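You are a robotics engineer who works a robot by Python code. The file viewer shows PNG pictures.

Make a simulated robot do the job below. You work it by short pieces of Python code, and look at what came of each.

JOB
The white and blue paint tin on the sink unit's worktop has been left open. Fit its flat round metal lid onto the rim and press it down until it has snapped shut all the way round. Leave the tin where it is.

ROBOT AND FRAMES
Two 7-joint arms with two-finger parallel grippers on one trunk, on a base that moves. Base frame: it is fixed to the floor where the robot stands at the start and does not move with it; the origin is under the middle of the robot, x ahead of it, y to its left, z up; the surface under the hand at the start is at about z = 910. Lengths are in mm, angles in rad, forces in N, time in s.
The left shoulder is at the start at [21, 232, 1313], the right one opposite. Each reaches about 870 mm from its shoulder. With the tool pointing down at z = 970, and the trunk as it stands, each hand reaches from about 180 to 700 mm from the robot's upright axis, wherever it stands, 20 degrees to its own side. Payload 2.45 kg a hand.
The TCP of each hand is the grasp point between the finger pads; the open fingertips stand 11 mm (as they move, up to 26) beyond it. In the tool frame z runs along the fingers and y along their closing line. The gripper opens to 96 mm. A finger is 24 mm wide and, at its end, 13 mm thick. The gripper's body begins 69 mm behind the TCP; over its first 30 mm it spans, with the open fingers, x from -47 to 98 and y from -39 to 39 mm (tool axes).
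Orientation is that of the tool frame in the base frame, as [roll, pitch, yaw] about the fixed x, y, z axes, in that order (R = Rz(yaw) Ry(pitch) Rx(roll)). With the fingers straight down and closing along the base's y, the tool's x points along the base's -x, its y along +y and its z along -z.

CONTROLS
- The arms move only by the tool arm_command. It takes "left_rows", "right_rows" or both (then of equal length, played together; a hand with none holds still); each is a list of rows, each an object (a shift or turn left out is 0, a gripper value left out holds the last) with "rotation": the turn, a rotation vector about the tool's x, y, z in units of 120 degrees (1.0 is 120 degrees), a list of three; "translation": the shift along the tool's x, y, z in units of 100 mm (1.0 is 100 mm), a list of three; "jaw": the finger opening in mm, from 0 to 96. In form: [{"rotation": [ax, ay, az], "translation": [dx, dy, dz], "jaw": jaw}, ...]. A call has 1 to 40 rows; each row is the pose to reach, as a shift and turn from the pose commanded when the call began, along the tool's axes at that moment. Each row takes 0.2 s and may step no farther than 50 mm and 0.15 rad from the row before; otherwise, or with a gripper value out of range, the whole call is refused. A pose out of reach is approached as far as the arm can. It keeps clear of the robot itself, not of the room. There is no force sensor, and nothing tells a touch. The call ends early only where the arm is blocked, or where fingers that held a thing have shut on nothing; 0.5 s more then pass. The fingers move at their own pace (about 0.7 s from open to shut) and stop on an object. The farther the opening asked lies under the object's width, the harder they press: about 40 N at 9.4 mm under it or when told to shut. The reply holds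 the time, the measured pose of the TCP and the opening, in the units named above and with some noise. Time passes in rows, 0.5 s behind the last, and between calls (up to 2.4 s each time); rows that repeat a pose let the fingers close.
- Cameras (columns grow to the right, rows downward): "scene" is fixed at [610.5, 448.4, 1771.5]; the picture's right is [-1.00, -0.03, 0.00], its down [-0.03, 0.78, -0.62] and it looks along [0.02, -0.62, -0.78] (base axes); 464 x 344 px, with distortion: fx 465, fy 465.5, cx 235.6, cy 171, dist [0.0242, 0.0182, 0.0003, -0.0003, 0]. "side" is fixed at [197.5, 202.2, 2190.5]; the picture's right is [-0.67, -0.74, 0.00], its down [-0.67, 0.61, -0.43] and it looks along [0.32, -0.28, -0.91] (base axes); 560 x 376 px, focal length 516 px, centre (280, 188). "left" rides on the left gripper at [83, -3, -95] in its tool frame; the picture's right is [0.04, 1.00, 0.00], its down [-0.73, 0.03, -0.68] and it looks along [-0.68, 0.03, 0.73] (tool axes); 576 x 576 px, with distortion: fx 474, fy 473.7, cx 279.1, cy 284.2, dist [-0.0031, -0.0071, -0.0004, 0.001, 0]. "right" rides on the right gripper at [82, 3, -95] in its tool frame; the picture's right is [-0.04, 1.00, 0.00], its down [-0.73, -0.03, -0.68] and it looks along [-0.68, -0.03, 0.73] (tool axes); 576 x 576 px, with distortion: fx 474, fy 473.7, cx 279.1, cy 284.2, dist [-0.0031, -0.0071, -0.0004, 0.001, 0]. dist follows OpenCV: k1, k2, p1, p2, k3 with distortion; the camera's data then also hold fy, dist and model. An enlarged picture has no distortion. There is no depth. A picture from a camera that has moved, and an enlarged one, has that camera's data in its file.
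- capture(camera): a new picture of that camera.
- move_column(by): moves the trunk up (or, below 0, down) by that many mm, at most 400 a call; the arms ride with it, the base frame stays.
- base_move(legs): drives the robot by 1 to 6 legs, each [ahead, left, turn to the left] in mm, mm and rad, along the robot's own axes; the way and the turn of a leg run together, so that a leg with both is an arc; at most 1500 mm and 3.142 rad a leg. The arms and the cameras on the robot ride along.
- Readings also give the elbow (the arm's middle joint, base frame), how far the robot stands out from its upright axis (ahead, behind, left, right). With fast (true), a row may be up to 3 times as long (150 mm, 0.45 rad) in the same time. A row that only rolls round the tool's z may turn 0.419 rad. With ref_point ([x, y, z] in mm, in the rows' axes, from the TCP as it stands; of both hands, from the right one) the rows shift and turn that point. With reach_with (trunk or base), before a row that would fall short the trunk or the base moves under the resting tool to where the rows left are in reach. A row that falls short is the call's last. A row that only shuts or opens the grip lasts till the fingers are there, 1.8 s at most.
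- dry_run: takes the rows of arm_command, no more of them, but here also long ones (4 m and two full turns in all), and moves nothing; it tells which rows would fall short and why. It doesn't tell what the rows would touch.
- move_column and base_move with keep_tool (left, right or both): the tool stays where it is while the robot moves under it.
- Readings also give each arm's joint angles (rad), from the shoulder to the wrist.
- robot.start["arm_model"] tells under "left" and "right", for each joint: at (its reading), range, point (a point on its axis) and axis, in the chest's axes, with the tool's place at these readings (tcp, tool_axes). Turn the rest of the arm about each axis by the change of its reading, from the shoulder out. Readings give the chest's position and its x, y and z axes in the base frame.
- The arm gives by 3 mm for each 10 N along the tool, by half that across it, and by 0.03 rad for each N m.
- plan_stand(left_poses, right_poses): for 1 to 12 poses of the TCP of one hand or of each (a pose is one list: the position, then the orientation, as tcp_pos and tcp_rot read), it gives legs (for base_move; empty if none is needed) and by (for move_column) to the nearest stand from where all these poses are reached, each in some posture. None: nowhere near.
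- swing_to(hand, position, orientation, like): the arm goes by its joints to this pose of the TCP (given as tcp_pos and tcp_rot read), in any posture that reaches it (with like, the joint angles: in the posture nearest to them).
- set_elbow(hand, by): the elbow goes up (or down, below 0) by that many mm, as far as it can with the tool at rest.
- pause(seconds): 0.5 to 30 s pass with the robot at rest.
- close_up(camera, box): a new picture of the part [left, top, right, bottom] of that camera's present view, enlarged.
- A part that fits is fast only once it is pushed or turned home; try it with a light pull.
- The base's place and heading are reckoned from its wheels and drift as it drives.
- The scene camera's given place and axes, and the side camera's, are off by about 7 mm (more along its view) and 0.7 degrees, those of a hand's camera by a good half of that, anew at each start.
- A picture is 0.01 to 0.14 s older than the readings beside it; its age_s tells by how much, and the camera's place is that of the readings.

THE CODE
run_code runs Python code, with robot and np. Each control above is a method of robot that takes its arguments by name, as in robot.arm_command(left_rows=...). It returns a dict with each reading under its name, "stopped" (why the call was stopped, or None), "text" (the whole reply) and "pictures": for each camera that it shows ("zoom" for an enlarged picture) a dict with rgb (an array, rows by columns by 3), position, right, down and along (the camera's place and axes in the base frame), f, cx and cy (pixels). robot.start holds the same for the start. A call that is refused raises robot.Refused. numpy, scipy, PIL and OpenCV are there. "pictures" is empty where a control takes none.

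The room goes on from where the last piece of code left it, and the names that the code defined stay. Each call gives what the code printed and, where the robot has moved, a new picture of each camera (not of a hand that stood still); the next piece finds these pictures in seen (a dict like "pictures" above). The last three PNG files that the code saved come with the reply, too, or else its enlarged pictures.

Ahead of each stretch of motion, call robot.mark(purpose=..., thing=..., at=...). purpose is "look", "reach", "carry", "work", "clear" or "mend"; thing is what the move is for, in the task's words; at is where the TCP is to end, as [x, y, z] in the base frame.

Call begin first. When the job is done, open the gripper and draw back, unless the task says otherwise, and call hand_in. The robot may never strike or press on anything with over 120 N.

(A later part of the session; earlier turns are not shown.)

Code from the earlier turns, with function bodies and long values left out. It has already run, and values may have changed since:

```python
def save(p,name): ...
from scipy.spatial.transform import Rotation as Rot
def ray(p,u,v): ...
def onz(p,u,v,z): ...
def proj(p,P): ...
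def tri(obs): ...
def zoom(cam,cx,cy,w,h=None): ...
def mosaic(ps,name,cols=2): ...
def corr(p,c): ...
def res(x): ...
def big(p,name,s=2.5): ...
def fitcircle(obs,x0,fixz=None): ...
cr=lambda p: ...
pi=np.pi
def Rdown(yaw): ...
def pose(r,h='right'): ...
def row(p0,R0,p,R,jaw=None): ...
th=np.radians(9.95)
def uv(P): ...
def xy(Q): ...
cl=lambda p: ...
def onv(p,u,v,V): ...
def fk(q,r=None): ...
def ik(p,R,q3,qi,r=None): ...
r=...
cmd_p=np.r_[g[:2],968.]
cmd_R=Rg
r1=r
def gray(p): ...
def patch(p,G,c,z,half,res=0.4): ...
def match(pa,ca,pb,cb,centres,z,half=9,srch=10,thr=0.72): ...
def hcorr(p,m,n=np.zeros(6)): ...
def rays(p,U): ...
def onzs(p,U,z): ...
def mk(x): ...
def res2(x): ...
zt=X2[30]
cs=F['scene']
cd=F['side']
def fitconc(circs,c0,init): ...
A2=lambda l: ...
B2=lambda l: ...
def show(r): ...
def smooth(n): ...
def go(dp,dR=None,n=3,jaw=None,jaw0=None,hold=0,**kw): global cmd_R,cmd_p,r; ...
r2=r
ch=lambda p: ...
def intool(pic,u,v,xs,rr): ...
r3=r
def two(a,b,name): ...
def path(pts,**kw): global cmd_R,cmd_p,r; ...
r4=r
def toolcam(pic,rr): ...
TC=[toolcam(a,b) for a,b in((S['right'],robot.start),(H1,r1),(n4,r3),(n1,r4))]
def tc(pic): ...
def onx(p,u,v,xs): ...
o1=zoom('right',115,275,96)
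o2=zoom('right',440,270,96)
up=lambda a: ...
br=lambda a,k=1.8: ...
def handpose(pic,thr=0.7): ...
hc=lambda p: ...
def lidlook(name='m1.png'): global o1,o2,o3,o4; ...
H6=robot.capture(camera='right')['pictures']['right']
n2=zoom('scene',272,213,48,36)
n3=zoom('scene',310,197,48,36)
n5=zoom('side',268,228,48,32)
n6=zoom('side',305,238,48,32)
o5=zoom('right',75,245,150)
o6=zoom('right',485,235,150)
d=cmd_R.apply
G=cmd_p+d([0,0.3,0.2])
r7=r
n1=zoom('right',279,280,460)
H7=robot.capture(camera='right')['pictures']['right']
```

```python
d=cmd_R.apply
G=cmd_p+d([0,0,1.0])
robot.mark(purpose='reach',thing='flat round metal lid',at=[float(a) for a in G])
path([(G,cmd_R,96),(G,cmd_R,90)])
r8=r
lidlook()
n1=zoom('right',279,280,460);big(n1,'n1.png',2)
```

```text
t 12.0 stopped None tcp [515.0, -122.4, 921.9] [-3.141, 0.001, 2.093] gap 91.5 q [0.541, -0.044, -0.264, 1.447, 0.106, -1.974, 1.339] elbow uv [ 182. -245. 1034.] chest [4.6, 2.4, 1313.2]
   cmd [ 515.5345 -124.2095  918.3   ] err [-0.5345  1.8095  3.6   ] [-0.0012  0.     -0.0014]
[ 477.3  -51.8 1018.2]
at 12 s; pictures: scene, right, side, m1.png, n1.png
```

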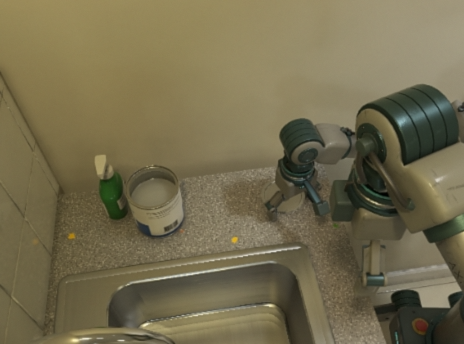

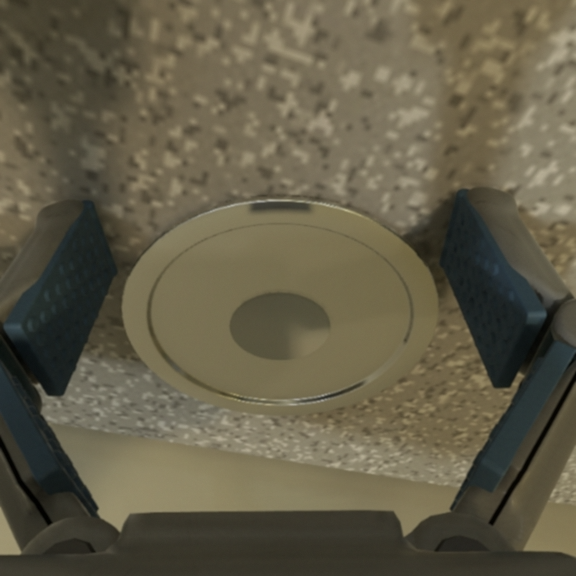

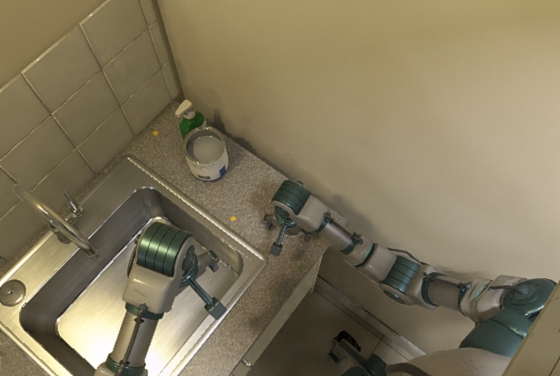

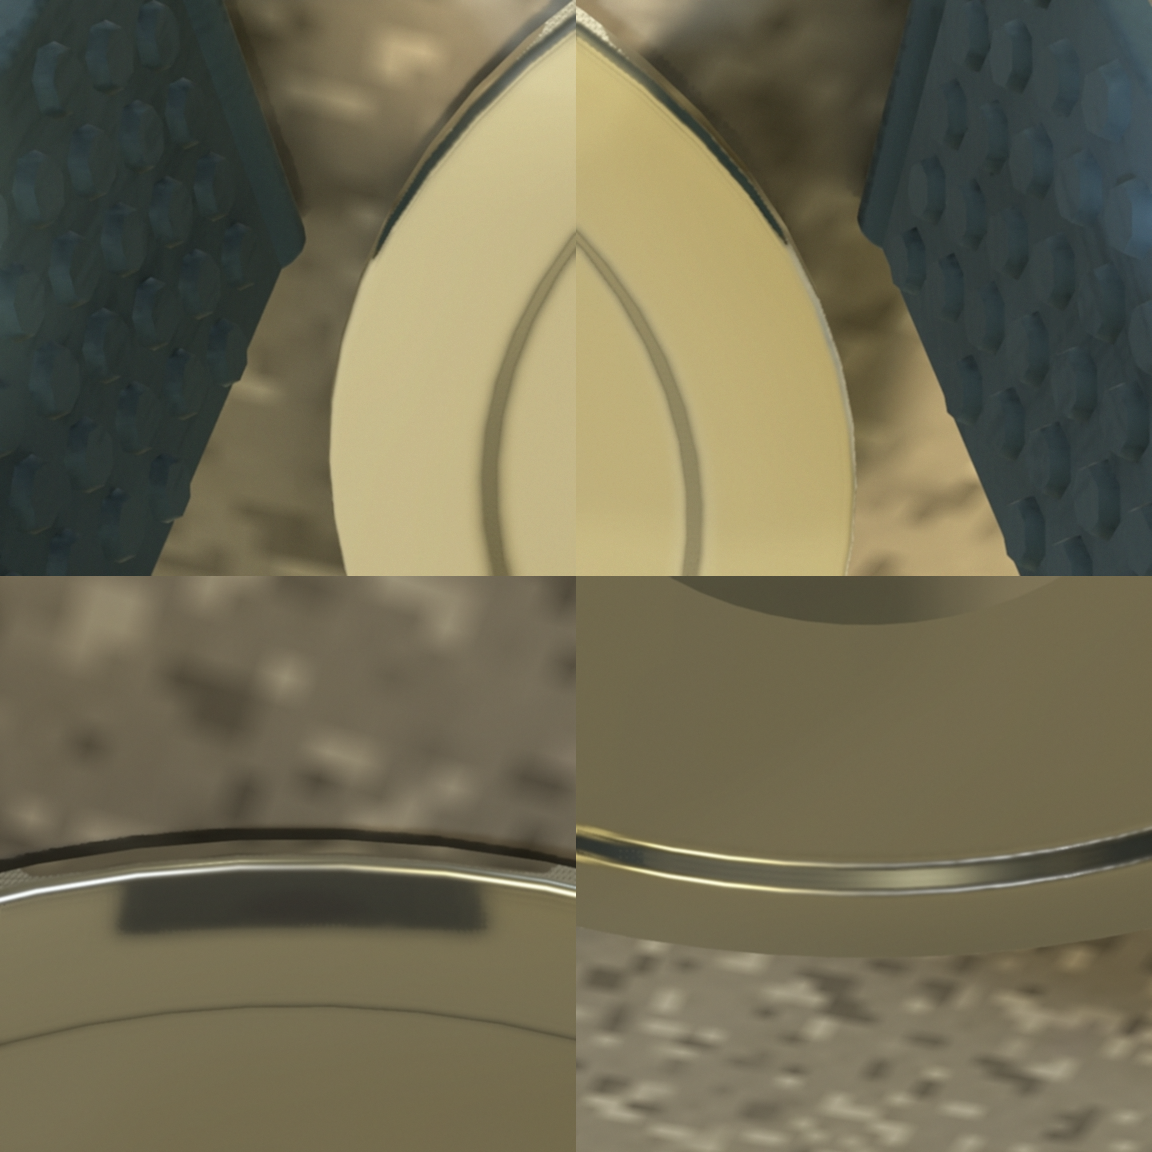

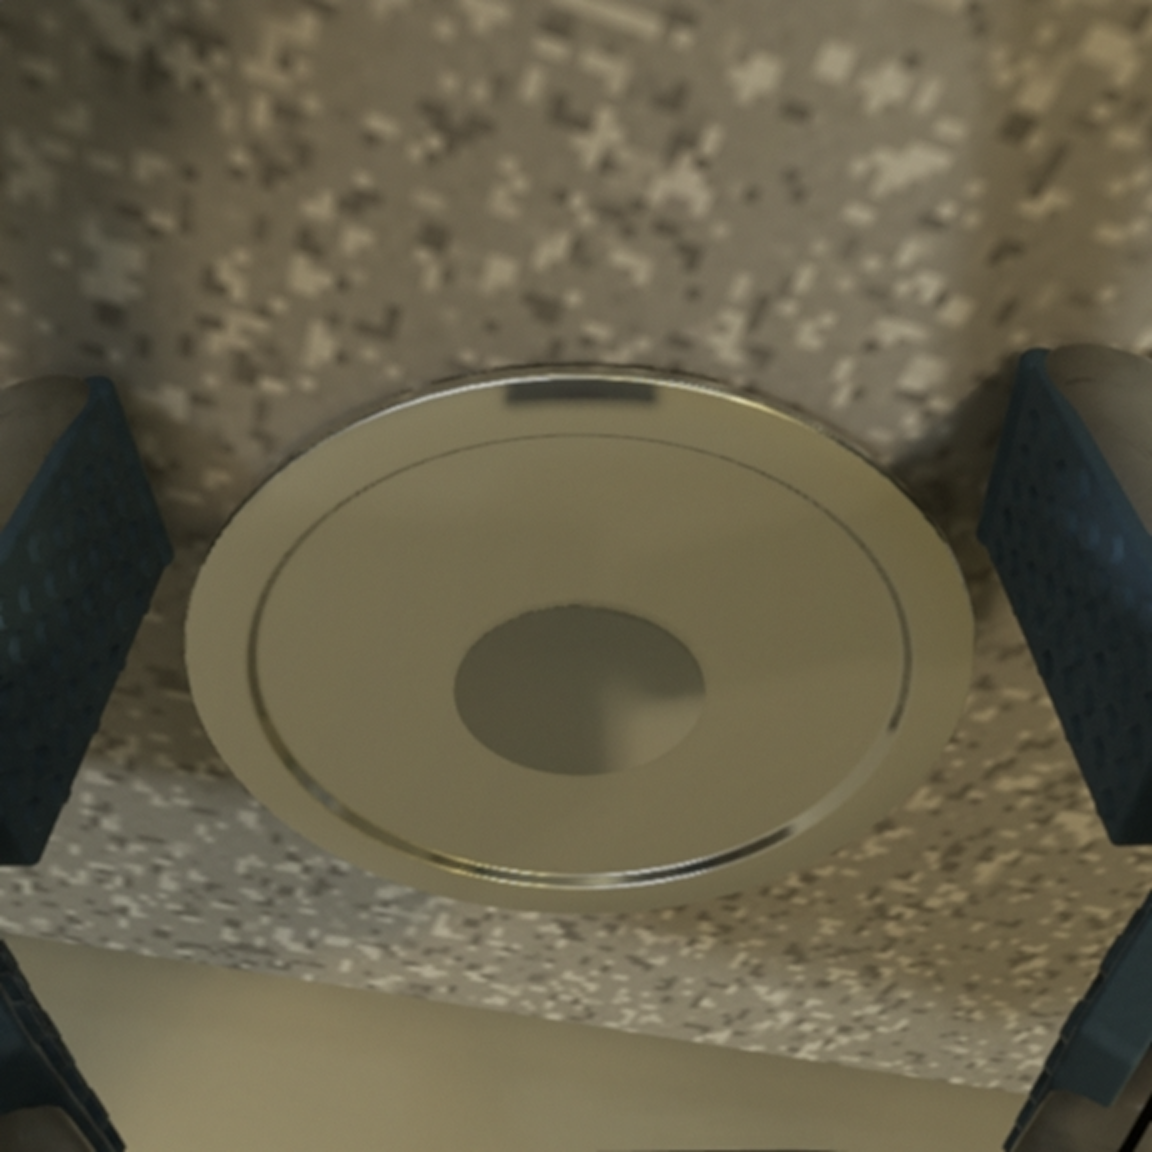

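```python
U8=A2([(185,642),(975,638),(580,376),(582,913)])
for z in(11,12,13):print('outer',fitcircle([(tc(n1),U8)],[-30,0,z,49],z))
print('lips',onx(tc(o1),279,238,-11.2),onx(tc(o2),309,218,-11.2))
H8=seen['right'];nn=handpose(H8)
c,_=fitcircle([(hc(n1),U8)],[530,-149,911.1,49],911.1);Lc=np.r_[c[:2],911.1];print('lid',c,uv(Lc))
e1=zoom('scene',325,190,80,60);e2=zoom('side',330,240,94,63);e3=zoom('scene',365,290,80,60);e4=zoom('side',440,330,240,90)
mosaic([br(e1,1.3),br(e2,1.3),br(e3,1.3),e4],'m1.png')
Rc_=Rot.from_euler('z',th)
def Rcounter(yaw,pitch): return Rc_*Rot.from_euler('y',-pitch)*Rdown(yaw)
qn=np.array(r7['right_joint angles']);off=np.array(r7['right_tcp_pos'])-fk(qn,r7)[0]
for pit in(12,18):
  R=Rcounter(0,np.radians(pit));print(uv(R.apply([0,0,1])))
  for u_,z in((520,922),(556,909),(450,909)):
    P=xy([u_,-245,z])-R.apply([12,0,27])
    q,e=ik(P,R,-0.27,qn,r7);print(pit,uv(P).round(1),q.round(3),uv(fk(q,r7)[2][3]).round(0))
Rh=Rcounter(-pi/2,pi/2);print(Rh.as_matrix())
for q3 in(-0.27,-0.1,0,0.1,0.2):
    q,e=ik(xy([325,-240,909.5]),Rh,q3,np.array([-0.4,0,q3,1.7,0,0.3,1.57]),r7);print(q.round(3),round(e,2),uv(fk(q,r7)[2][3]).round(0),fk(q,r7)[2][3].round(0))
```

```text
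outer (array([-37.9383,   0.0777,  11.    ,  49.3735]), np.float64(0.16886437460426332))
outer (array([-39.0593,   0.0345,  12.    ,  49.8594]), np.float64(0.1705259374746254))
outer (array([-40.1803,  -0.0088,  13.    ,  50.3452]), np.float64(0.17218750034499578))
lips [-11.2    -46.5751  11.2782] [-11.2     46.8382  10.9198]
115 matches [ 1.2559  0.6846  0.0327 -0.002   0.0013 -0.0015] 0.05803996176901546
lid [ 533.9675 -156.6823  911.1      49.2146] [ 498.8631 -246.5892  911.1   ]
[ 0.2079  0.     -0.9781]
12 [ 526.1 -245.   950.9] [ 0.573  0.044 -0.27   1.502  0.177 -1.832  0.116] [ 185. -274. 1040.]
12 [ 562.1 -245.   937.9] [ 0.661  0.015 -0.27   1.3    0.167 -1.724  0.095] [ 210. -269. 1060.]
12 [ 456.1 -245.   937.9] [ 0.379  0.097 -0.27   1.782  0.183 -1.907  0.145] [ 126. -283. 1006.]
[ 0.309   0.     -0.9511]
18 [ 523.1 -245.   951.4] [ 0.505  0.062 -0.27   1.603  0.165 -1.757  0.122] [ 165. -277. 1027.]
18 [ 559.1 -245.   938.4] [ 0.587  0.033 -0.27   1.415  0.156 -1.658  0.102] [ 189. -271. 1043.]
18 [ 453.1 -245.   938.4] [ 0.312  0.117 -0.27   1.866  0.17  -1.817  0.15 ] [ 104. -285.  997.]
[[-0.1728  0.      0.985 ]
 [ 0.985  -0.      0.1728]
 [ 0.      1.     -0.    ]]
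[-0.549  0.277 -0.27   1.946  0.768  0.291  0.912] 0.0 [-182. -290. 1015.] [-129. -317. 1015.]
[-0.589  0.067 -0.1    1.946 -0.242  0.225  1.807] 0.0 [-187. -222. 1012.] [-146. -251. 1012.]
[-0.595 -0.064 -0.     1.946 -0.791  0.297  2.286] 0.0 [-182. -181. 1013.] [-148. -209. 1013.]
[-0.589 -0.194  0.1    1.946 -1.099  0.411  2.522] 0.0 [-170. -141. 1016.] [-143. -168. 1016.]
[-0.57  -0.318  0.2    1.946 -1.278  0.536  2.632] 0.0 [-153. -105. 1021.] [-133. -130. 1021.]
at 12 s; pictures: m1.png
```

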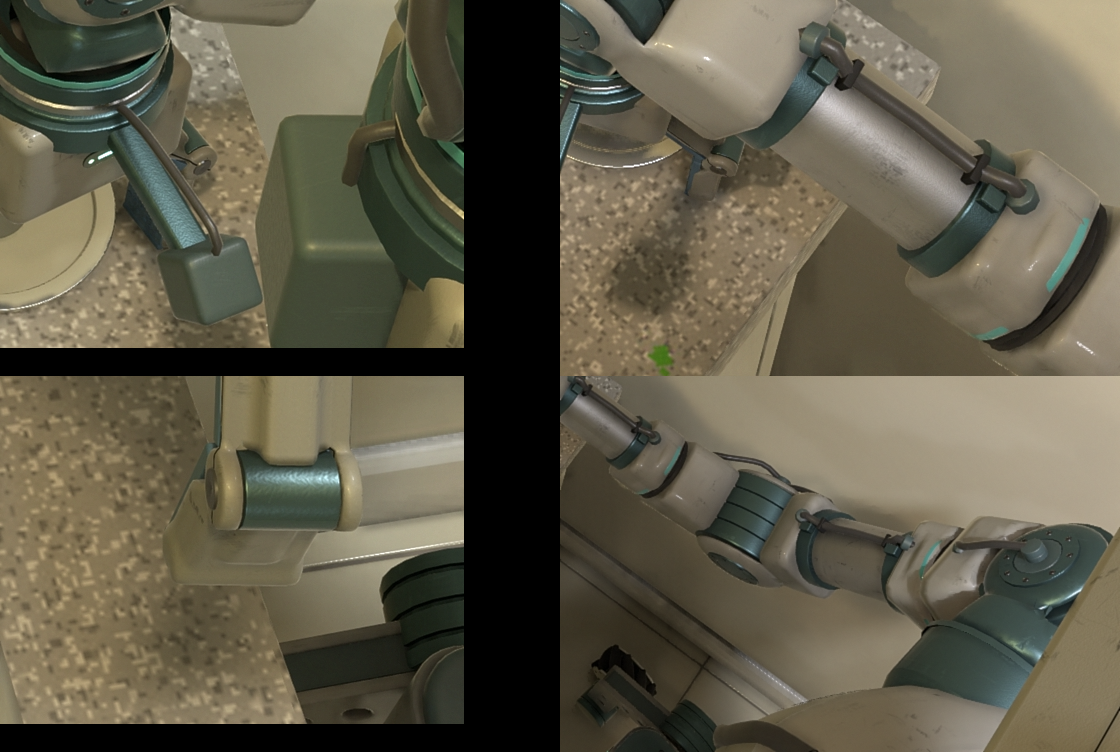

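```python
print('edge',[uv(onz(cs(p_),u,v,zt)).round(1) for p_,u,v in[(e1,197,0),(e1,263,137),(e3,308,347),(e3,255,210)]],[uv(onz(cd(e2),u,v,zt)).round(1) for u,v in[(379,70),(283,203),(160,375)]])
def trap(n,a=0.25):
    t=(np.arange(n)+0.5)/n;v=np.minimum(1,np.minimum(t,1-t)/a);return np.cumsum(v)/v.sum()
def slerp(Ra,Rb,s): return Rot.from_rotvec(s*(Rb*Ra.inv()).as_rotvec())*Ra
Rp=Rcounter(0,np.radians(12));Lu=uv(Lc)
corner=np.array([12,0,28.4])
Pb=xy([Lu[0]+56,Lu[1],zt+0.6])-Rp.apply(corner)
robot.mark(purpose='reach',thing='flat round metal lid',at=[float(a) for a in Pb])
ss=np.r_[0,trap(11),1,1];zz=[926,937,947,952,954,954,954,954,953,951,948,944,Pb[2]+2,Pb[2]]
pts=[(np.r_[(cmd_p+s*(Pb-cmd_p))[:2],z],slerp(cmd_R,Rp,s),[90,90,85,70,55][i] if i<5 else 40) for i,(s,z) in enumerate(zip(ss,zz))]
path(pts);r9=r;print(r['text'])
n1=zoom('right',279,190,300);big(n1,'n1.png',1.6)
n2=zoom('scene',275,197,72,54);big(n2,'n2.png',2)
```

```text
edge [array([ 391.1, -335.5,  907.6]), array([ 383.6, -262.9,  907.6]), array([383.1,  58.1, 907.6]), array([384.9,  10.9, 907.6])] [array([ 384. , -332. ,  907.6]), array([ 381.9, -255.7,  907.6]), array([ 378.9, -161.5,  907.6])]
t 12.7 stopped stopped in row 2 (right hand): the held thing left the tool; the commanded pose is now the measured one tcp [516.9, -125.6, 936.2] [-3.14, -0.001, 2.111] gap 90.0 q [0.555, -0.042, -0.264, 1.47, 0.112, -2.009, 1.326] elbow uv [ 185. -246. 1035.] chest [5.9, 1.2, 1312.9]
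   cmd [ 594.8705 -145.9982  938.4945] err [-77.9705  20.3982  -2.2945] [ 0.0914  0.2042 -1.1997]
time: 12.7
left_tcp_pos: [478.0, 165.5, 1262.2]
left_tcp_rot: [-3.14, -0.003, -3.141]
left_finger_gap: 96.1
left_joint angles: [1.67, 0.635, -1.237, 1.695, 1.702, -1.944, 1.098]
left_elbow: [312.8, 413.3, 1349.4]
right_tcp_pos: [516.9, -125.6, 936.2]
right_tcp_rot: [-3.14, -0.001, 2.111]
right_finger_gap: 90.0
right_joint angles: [0.555, -0.042, -0.264, 1.47, 0.112, -2.009, 1.326]
right_elbow: [224.7, -210.1, 1035.2]
right joints allow a turn about the tool's z of: [1.571, -4.887]
trunk travel left (down, up): [-480.0, 87.0]
robot x, y, heading: [-2.0, -1.5, -0.001]
stands out: [577.0, 312.0, 490.0, 289.0]
chest position: [5.9, 1.2, 1312.9]
chest axes: [[1.0, 0.0, -0.0073], [0.0, 1.0, -0.0009], [0.0073, 0.0009, 1.0]]
stopped in row 2 (right hand): the held thing left the tool; the commanded pose is now the measured one
at 13 s; pictures: scene, right, side, n1.png, n2.png
```

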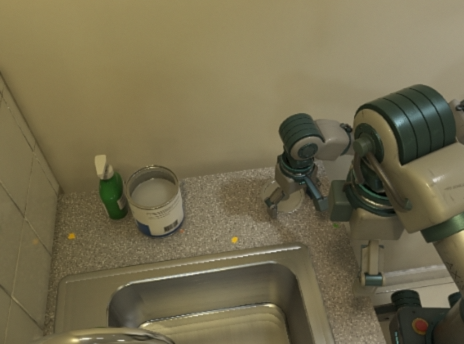

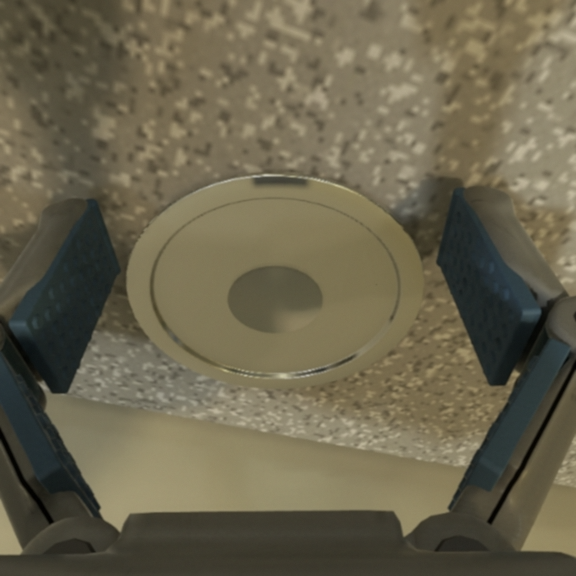

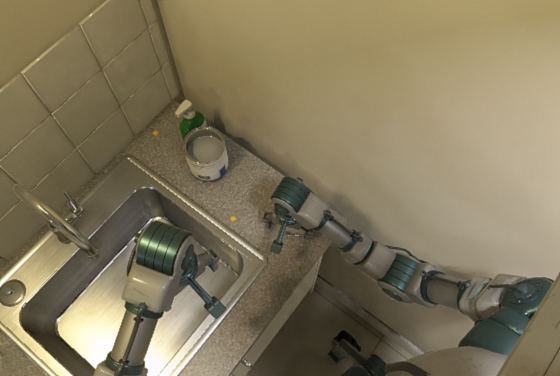

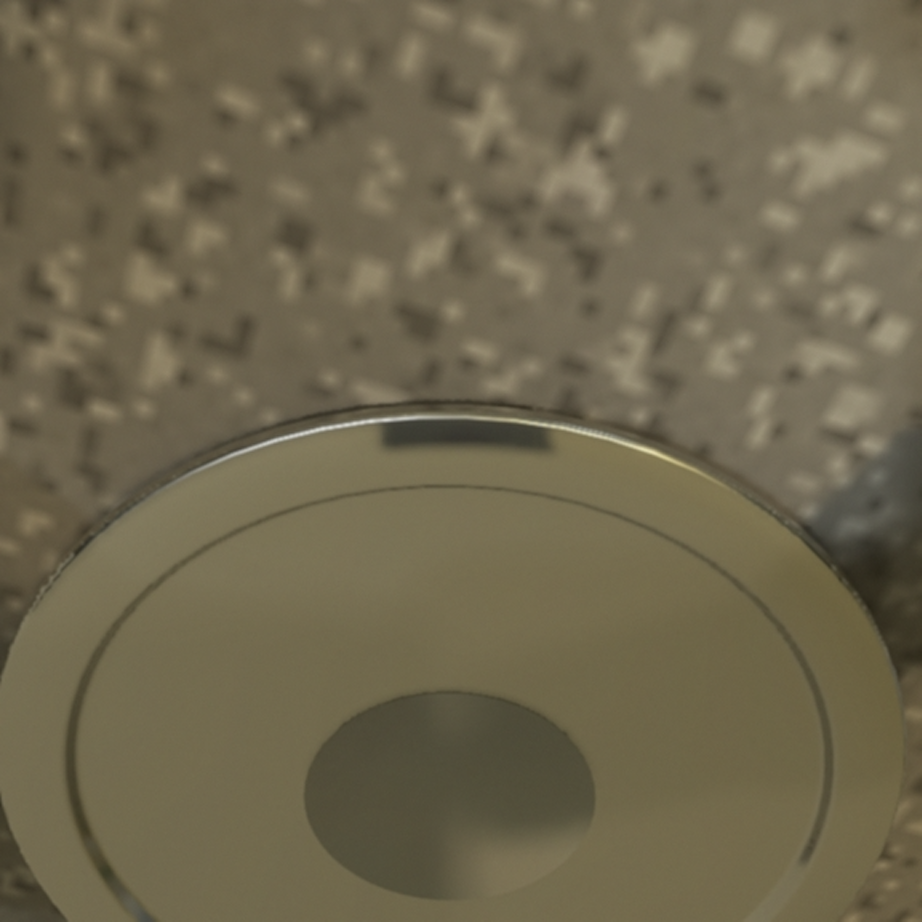

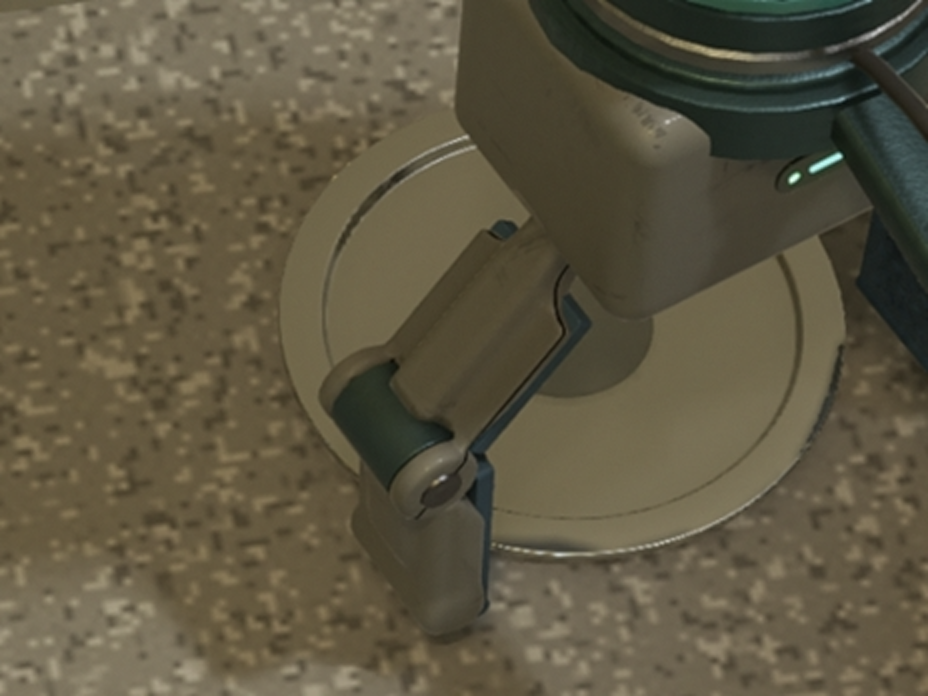

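```python
c,e=fitcircle([(cs(n2),A2([(281,310),(846,335),(570,553),(400,128)]))],[530,-149,911.1,49],911.1);print(c,e)
Lc=np.r_[c[:2],911.1];Lu=uv(Lc);print(Lu)
assert np.linalg.norm(Lc[:2]-[534,-157])<6
cmd_p,cmd_R=pose(r9)
def path(pts,**kw):
    global r,cmd_p,cmd_R
    rows=[row(cmd_p,cmd_R,P,R,j) for P,R,j in pts]
    r=robot.arm_command(right_rows=rows,**kw);cmd_p=np.array(pts[-1][0],float);cmd_R=pts[-1][1]
    show(r);print('   cmd',cmd_p,'err',np.array(r['right_tcp_pos'])-cmd_p,(pose(r)[1]*cmd_R.inv()).as_rotvec())
    if r['stopped']: cmd_p,cmd_R=pose(r)
    return r
Pb=xy([Lu[0]+56,Lu[1],zt+0.6])-Rp.apply(corner)
robot.mark(purpose='reach',thing='flat round metal lid',at=[float(a) for a in Pb])
ss=np.r_[trap(11),1,1];zz=[940,946,951,953,954,954,954,953,951,948,944,Pb[2]+2,Pb[2]]
pts=[(np.r_[(cmd_p+s*(Pb-cmd_p))[:2],z],slerp(cmd_R,Rp,s),[90,82,68,54][i] if i<4 else 40) for i,(s,z) in enumerate(zip(ss,zz))]
path(pts);r10=r;print(r['text'])
n1=zoom('right',279,160,320);big(n1,'n1.png',1.6)
n2=zoom('scene',275,197,72,54);big(n2,'n2.png',2)
```

```text
[ 533.9983 -158.1894  911.1      49.2315] 0.036658836077589574
[ 498.6331 -248.079   911.1   ]
t 15.6 stopped None tcp [595.9, -143.7, 938.5] [3.139, 0.208, -2.968] gap 39.4 q [0.714, 0.175, -0.497, 1.318, 0.412, -1.676, 0.264] elbow uv [ 212. -320. 1071.] chest [7.8, 4.4, 1312.8]
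   cmd [ 594.9014 -147.5054  938.4945] err [0.9986 3.8054 0.0055] [0.0022 0.0019 0.0005]
time: 15.6
left_tcp_pos: [476.9, 168.4, 1262.2]
left_tcp_rot: [-3.137, -0.002, -3.141]
left_finger_gap: 96.1
left_joint angles: [1.672, 0.63, -1.239, 1.696, 1.703, -1.946, 1.103]
left_elbow: [314.5, 413.3, 1353.3]
right_tcp_pos: [595.9, -143.7, 938.5]
right_tcp_rot: [3.139, 0.208, -2.968]
right_finger_gap: 39.4
right_joint angles: [0.714, 0.175, -0.497, 1.318, 0.412, -1.676, 0.264]
right_elbow: [264.2, -278.1, 1070.9]
right joints allow a turn about the tool's z of: [3.316, -3.665]
trunk travel left (down, up): [-480.0, 87.0]
robot x, y, heading: [-1.9, -1.5, -0.001]
stands out: [627.0, 311.0, 493.0, 348.0]
chest position: [7.8, 4.4, 1312.8]
chest axes: [[1.0, 0.0, -0.0081], [-0.0001, 1.0, -0.0036], [0.0081, 0.0036, 1.0]]
at 16 s; pictures: scene, right, side, n1.png, n2.png
```

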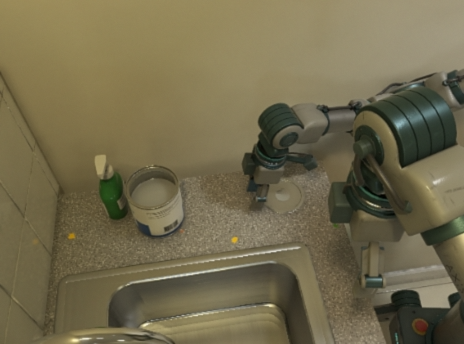

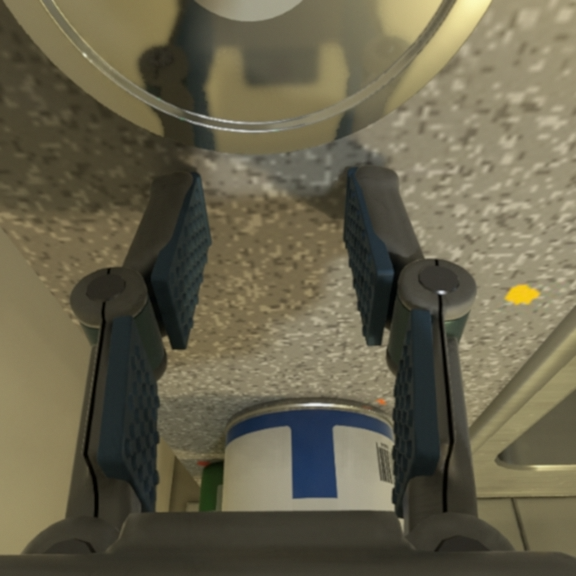

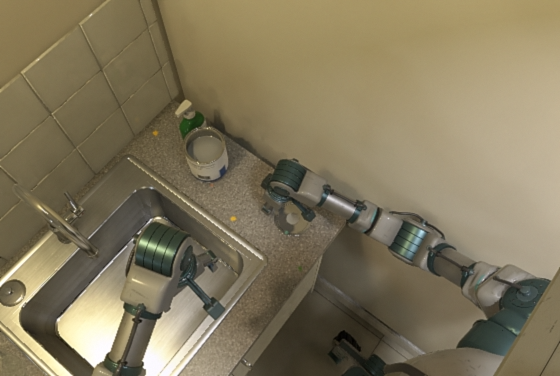

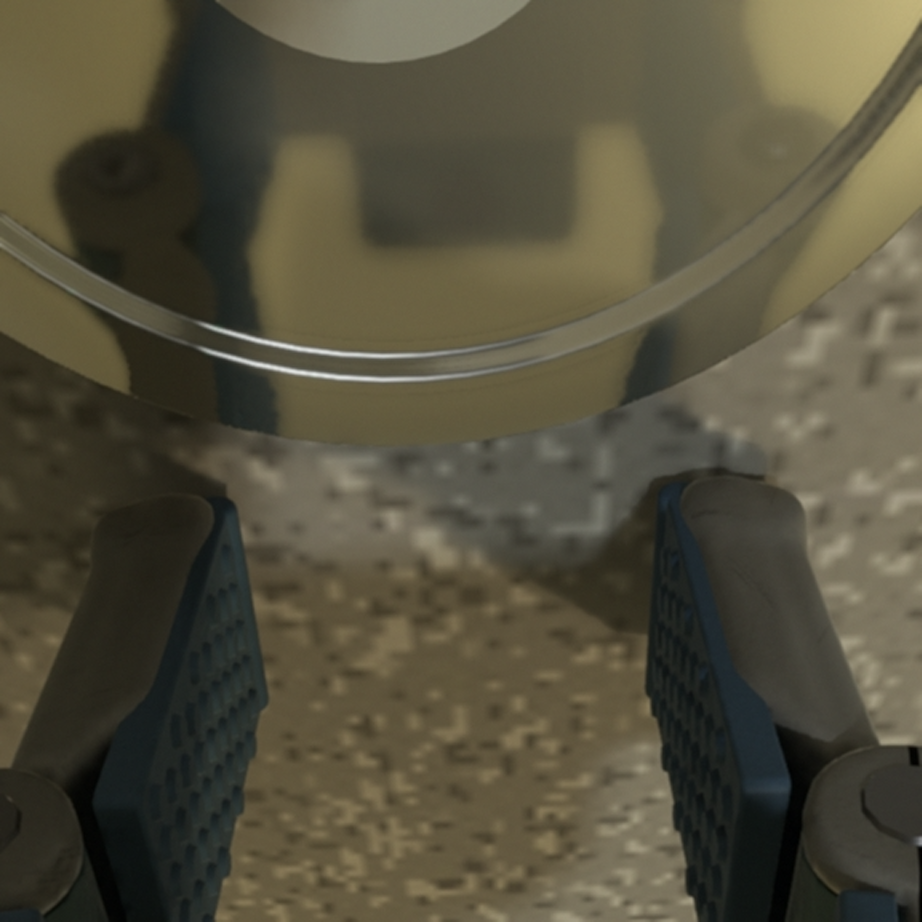

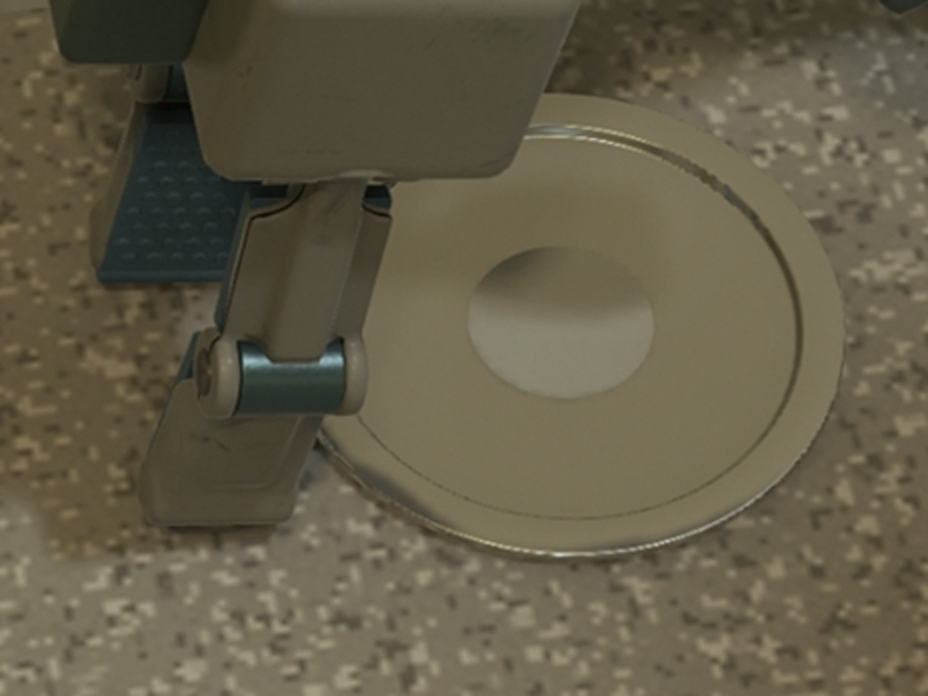

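```python
robot.mark(purpose='mend',thing='elbow clear of the wall',at=[float(a) for a in cmd_p])
r=robot.set_elbow(hand='right',by=-14);r11=r
print(r['text']);show(r)
n1=zoom('right',279,160,320);big(n1,'n1.png',1.6)
n2=zoom('scene',265,200,48,36);big(n2,'n2.png',2)
```

```text
time: 16.6
left_tcp_pos: [477.7, 165.8, 1260.0]
left_tcp_rot: [-3.139, -0.002, -3.141]
left_finger_gap: 96.1
left_joint angles: [1.672, 0.635, -1.237, 1.695, 1.703, -1.946, 1.098]
left_elbow: [312.8, 410.3, 1349.1]
right_tcp_pos: [594.0, -146.6, 938.2]
right_tcp_rot: [3.137, 0.208, -2.97]
right_finger_gap: 39.4
right_joint angles: [0.675, 0.087, -0.363, 1.318, 0.274, -1.712, 0.169]
right_elbow: [256.4, -252.8, 1062.6]
trunk travel left (down, up): [-480.0, 87.0]
robot x, y, heading: [-2.0, -1.5, -0.001]
stands out: [627.0, 312.0, 490.0, 317.0]
chest position: [6.6, 0.3, 1311.5]
chest axes: [[1.0, 0.0, -0.0079], [0.0, 1.0, -0.0008], [0.0079, 0.0008, 1.0]]
t 16.6 stopped None tcp [594.0, -146.6, 938.2] [3.137, 0.208, -2.97] gap 39.4 q [0.675, 0.087, -0.363, 1.318, 0.274, -1.712, 0.169] elbow uv [ 209. -293. 1063.] chest [6.6, 0.3, 1311.5]
at 17 s; pictures: scene, side, n1.png, n2.png
```

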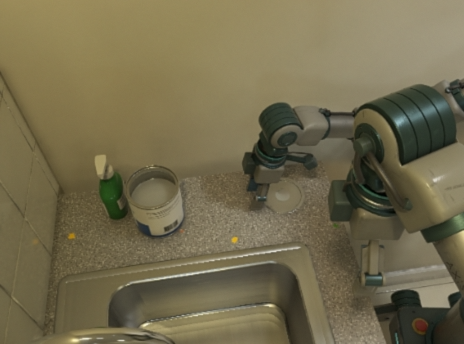

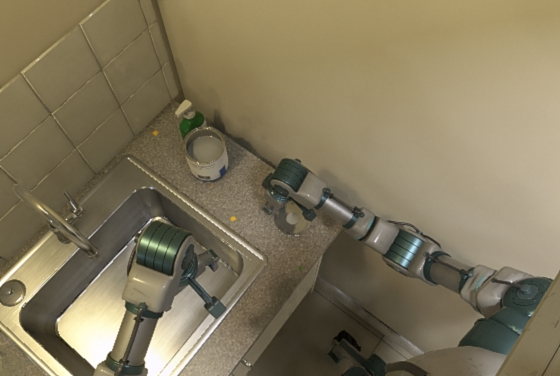

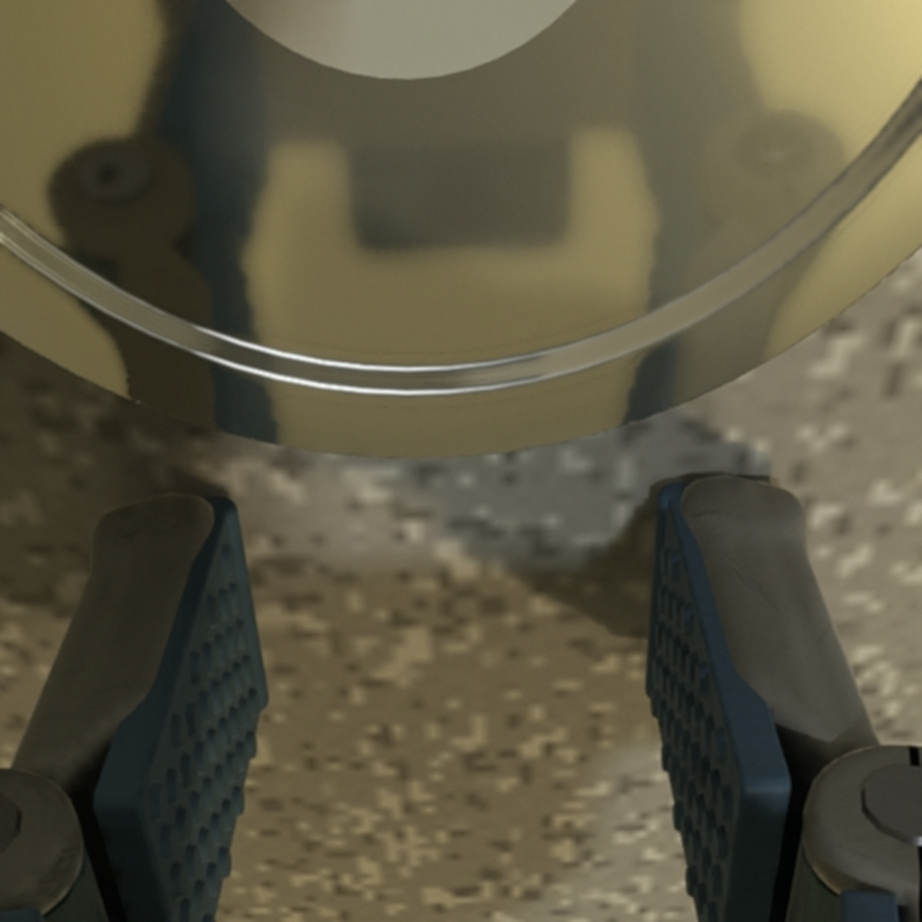

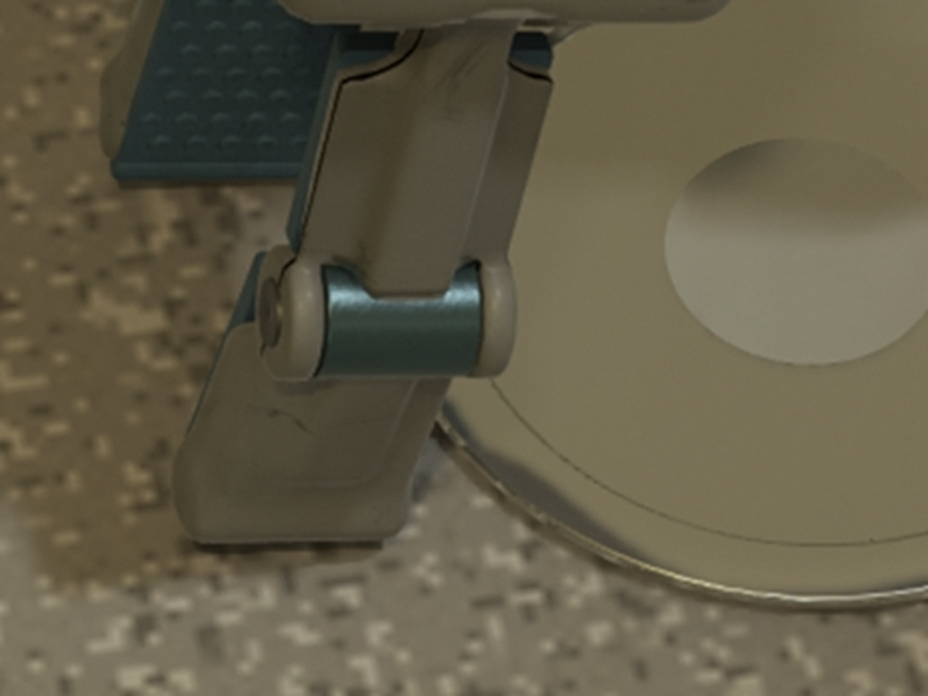

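```python
def simik(q,poses,rr,W=np.ones(7),sub=4):
    q=q.copy();out=[]
    for P,R in poses:
        for _ in range(sub):
            t,Rt,Pj,Aj=fk(q,rr)
            J=np.vstack([np.cross(Aj,t-Pj).T,Aj.T]);e=np.r_[P-off-t,(R*Rt.inv()).as_rotvec()]
            q=q+W*(np.linalg.pinv(J*W)@e)
        out.append(q.copy())
    return out
def line(pa,Ra,pb,Rb,n=20): return [(pa+s*(pb-pa),slerp(Ra,Rb,s)) for s in np.linspace(0,1,n+1)[1:]]
J_=lambda rr:np.array(rr['right_joint angles'])
for a,b in((r1,r2),(r3,r4),(r9,r10)):
    print(simik(J_(a),line(*pose(a),*pose(b)),a)[-1].round(3),J_(b))
for yw in(0,-10,-20):
    Re=Rcounter(np.radians(yw),np.radians(12));dirv=np.array([-np.cos(np.radians(yw)),-np.sin(np.radians(yw)),0])
    Le=Lu+dirv*(Lu[0]-403)/-dirv[0]
    Pe=xy(np.r_[(Le-47*dirv)[:2],zt+0.6])-Re.apply(corner)
    qs=simik(J_(r11),line(cmd_p,cmd_R,Pe,Re),r11)
    print(yw,Le,qs[-1].round(3),[uv(fk(q,r11)[2][3]).round(0)[1] for q in qs[::4]+qs[-1:]])
H11=robot.capture(camera='right')['pictures']['right'];nn=handpose(H11)
for u,v in((222,512),(672,500)):
    t=onx(tc(n1),u/1.6,v/1.6,11.2);dist=np.linalg.norm(t-TC[1]['position']);o,d=ray(hc(n1),u/1.6,v/1.6);print(t,uv(o+d*dist))
```

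```text
[ 0.717 -0.03  -0.322  1.245  0.199 -1.934  1.12 ] [ 0.71  -0.024 -0.319  1.26   0.199 -1.934  1.117]
[ 0.55  -0.043 -0.273  1.453  0.117 -1.99   1.351] [ 0.545 -0.044 -0.269  1.464  0.112 -1.99   1.347]
[ 0.727  0.169 -0.514  1.298  0.418 -1.672  0.272] [ 0.714  0.175 -0.497  1.318  0.412 -1.676  0.264]
0 [ 403.    -248.079  911.1  ] [ 0.404  0.179 -0.346  1.787  0.28  -1.891  0.237] [np.float64(-293.0), np.float64(-298.0), np.float64(-302.0), np.float64(-305.0), np.float64(-309.0), np.float64(-311.0)]
-10 [ 403.     -231.2163  911.1   ] [ 0.389  0.13  -0.318  1.791  0.225 -1.905  0.376] [np.float64(-293.0), np.float64(-294.0), np.float64(-295.0), np.float64(-296.0), np.float64(-295.0), np.float64(-295.0)]
-20 [ 403.     -213.2714  911.1   ] [ 0.37   0.08  -0.292  1.802  0.166 -1.918  0.515] [np.float64(-292.0), np.float64(-291.0), np.float64(-289.0), np.float64(-286.0), np.float64(-281.0), np.float64(-278.0)]
231 matches [-2.0796  1.361   0.7104 -0.0005 -0.0025 -0.0004] 0.06360851852216963
[ 11.2    -20.9687  23.4108] [ 553.9222 -268.6316  910.9837]
[11.2    21.3083 22.8736] [ 553.7975 -226.3571  911.5897]
at 17 s; pictures: none, as the robot has not moved
```

```python
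Le=np.array([402,-218,911.1])
def pushpose(s):
    yw=np.radians(-20*s);R=Rcounter(yw,np.radians(12));dv=np.array([np.cos(yw),np.sin(yw),0])
    c0=Lu+[8.5,0,0]
    c=c0+s*(Le-c0)
    return xy(np.r_[(c+47.5*dv)[:2],zt+0.4])-R.apply(corner),R
pts=[pushpose(s)+(40,) for s in trap(14,0.3)]
robot.mark(purpose='work',thing='flat round metal lid',at=[float(a) for a in pts[-1][0]])
path(pts);r12=r
n1=zoom('right',279,160,320);big(n1,'n1.png',1.6)
n2=zoom('scene',320,197,72,54);n3=zoom('side',305,245,84,56);two(n2,n3,'m2.png')
```

```text
t 19.6 stopped None tcp [487.6, -156.2, 938.8] [3.07, 0.202, 2.96] gap 40.2 q [0.365, 0.093, -0.281, 1.808, 0.173, -1.909, 0.504] elbow uv [ 122. -281. 1002.] chest [5.7, 1.7, 1312.8]
   cmd [ 486.1499 -156.706   938.144 ] err [1.4501 0.506  0.656 ] [-0.0019 -0.0051  0.0008]
at 20 s; pictures: scene, right, side, n1.png, m2.png
```

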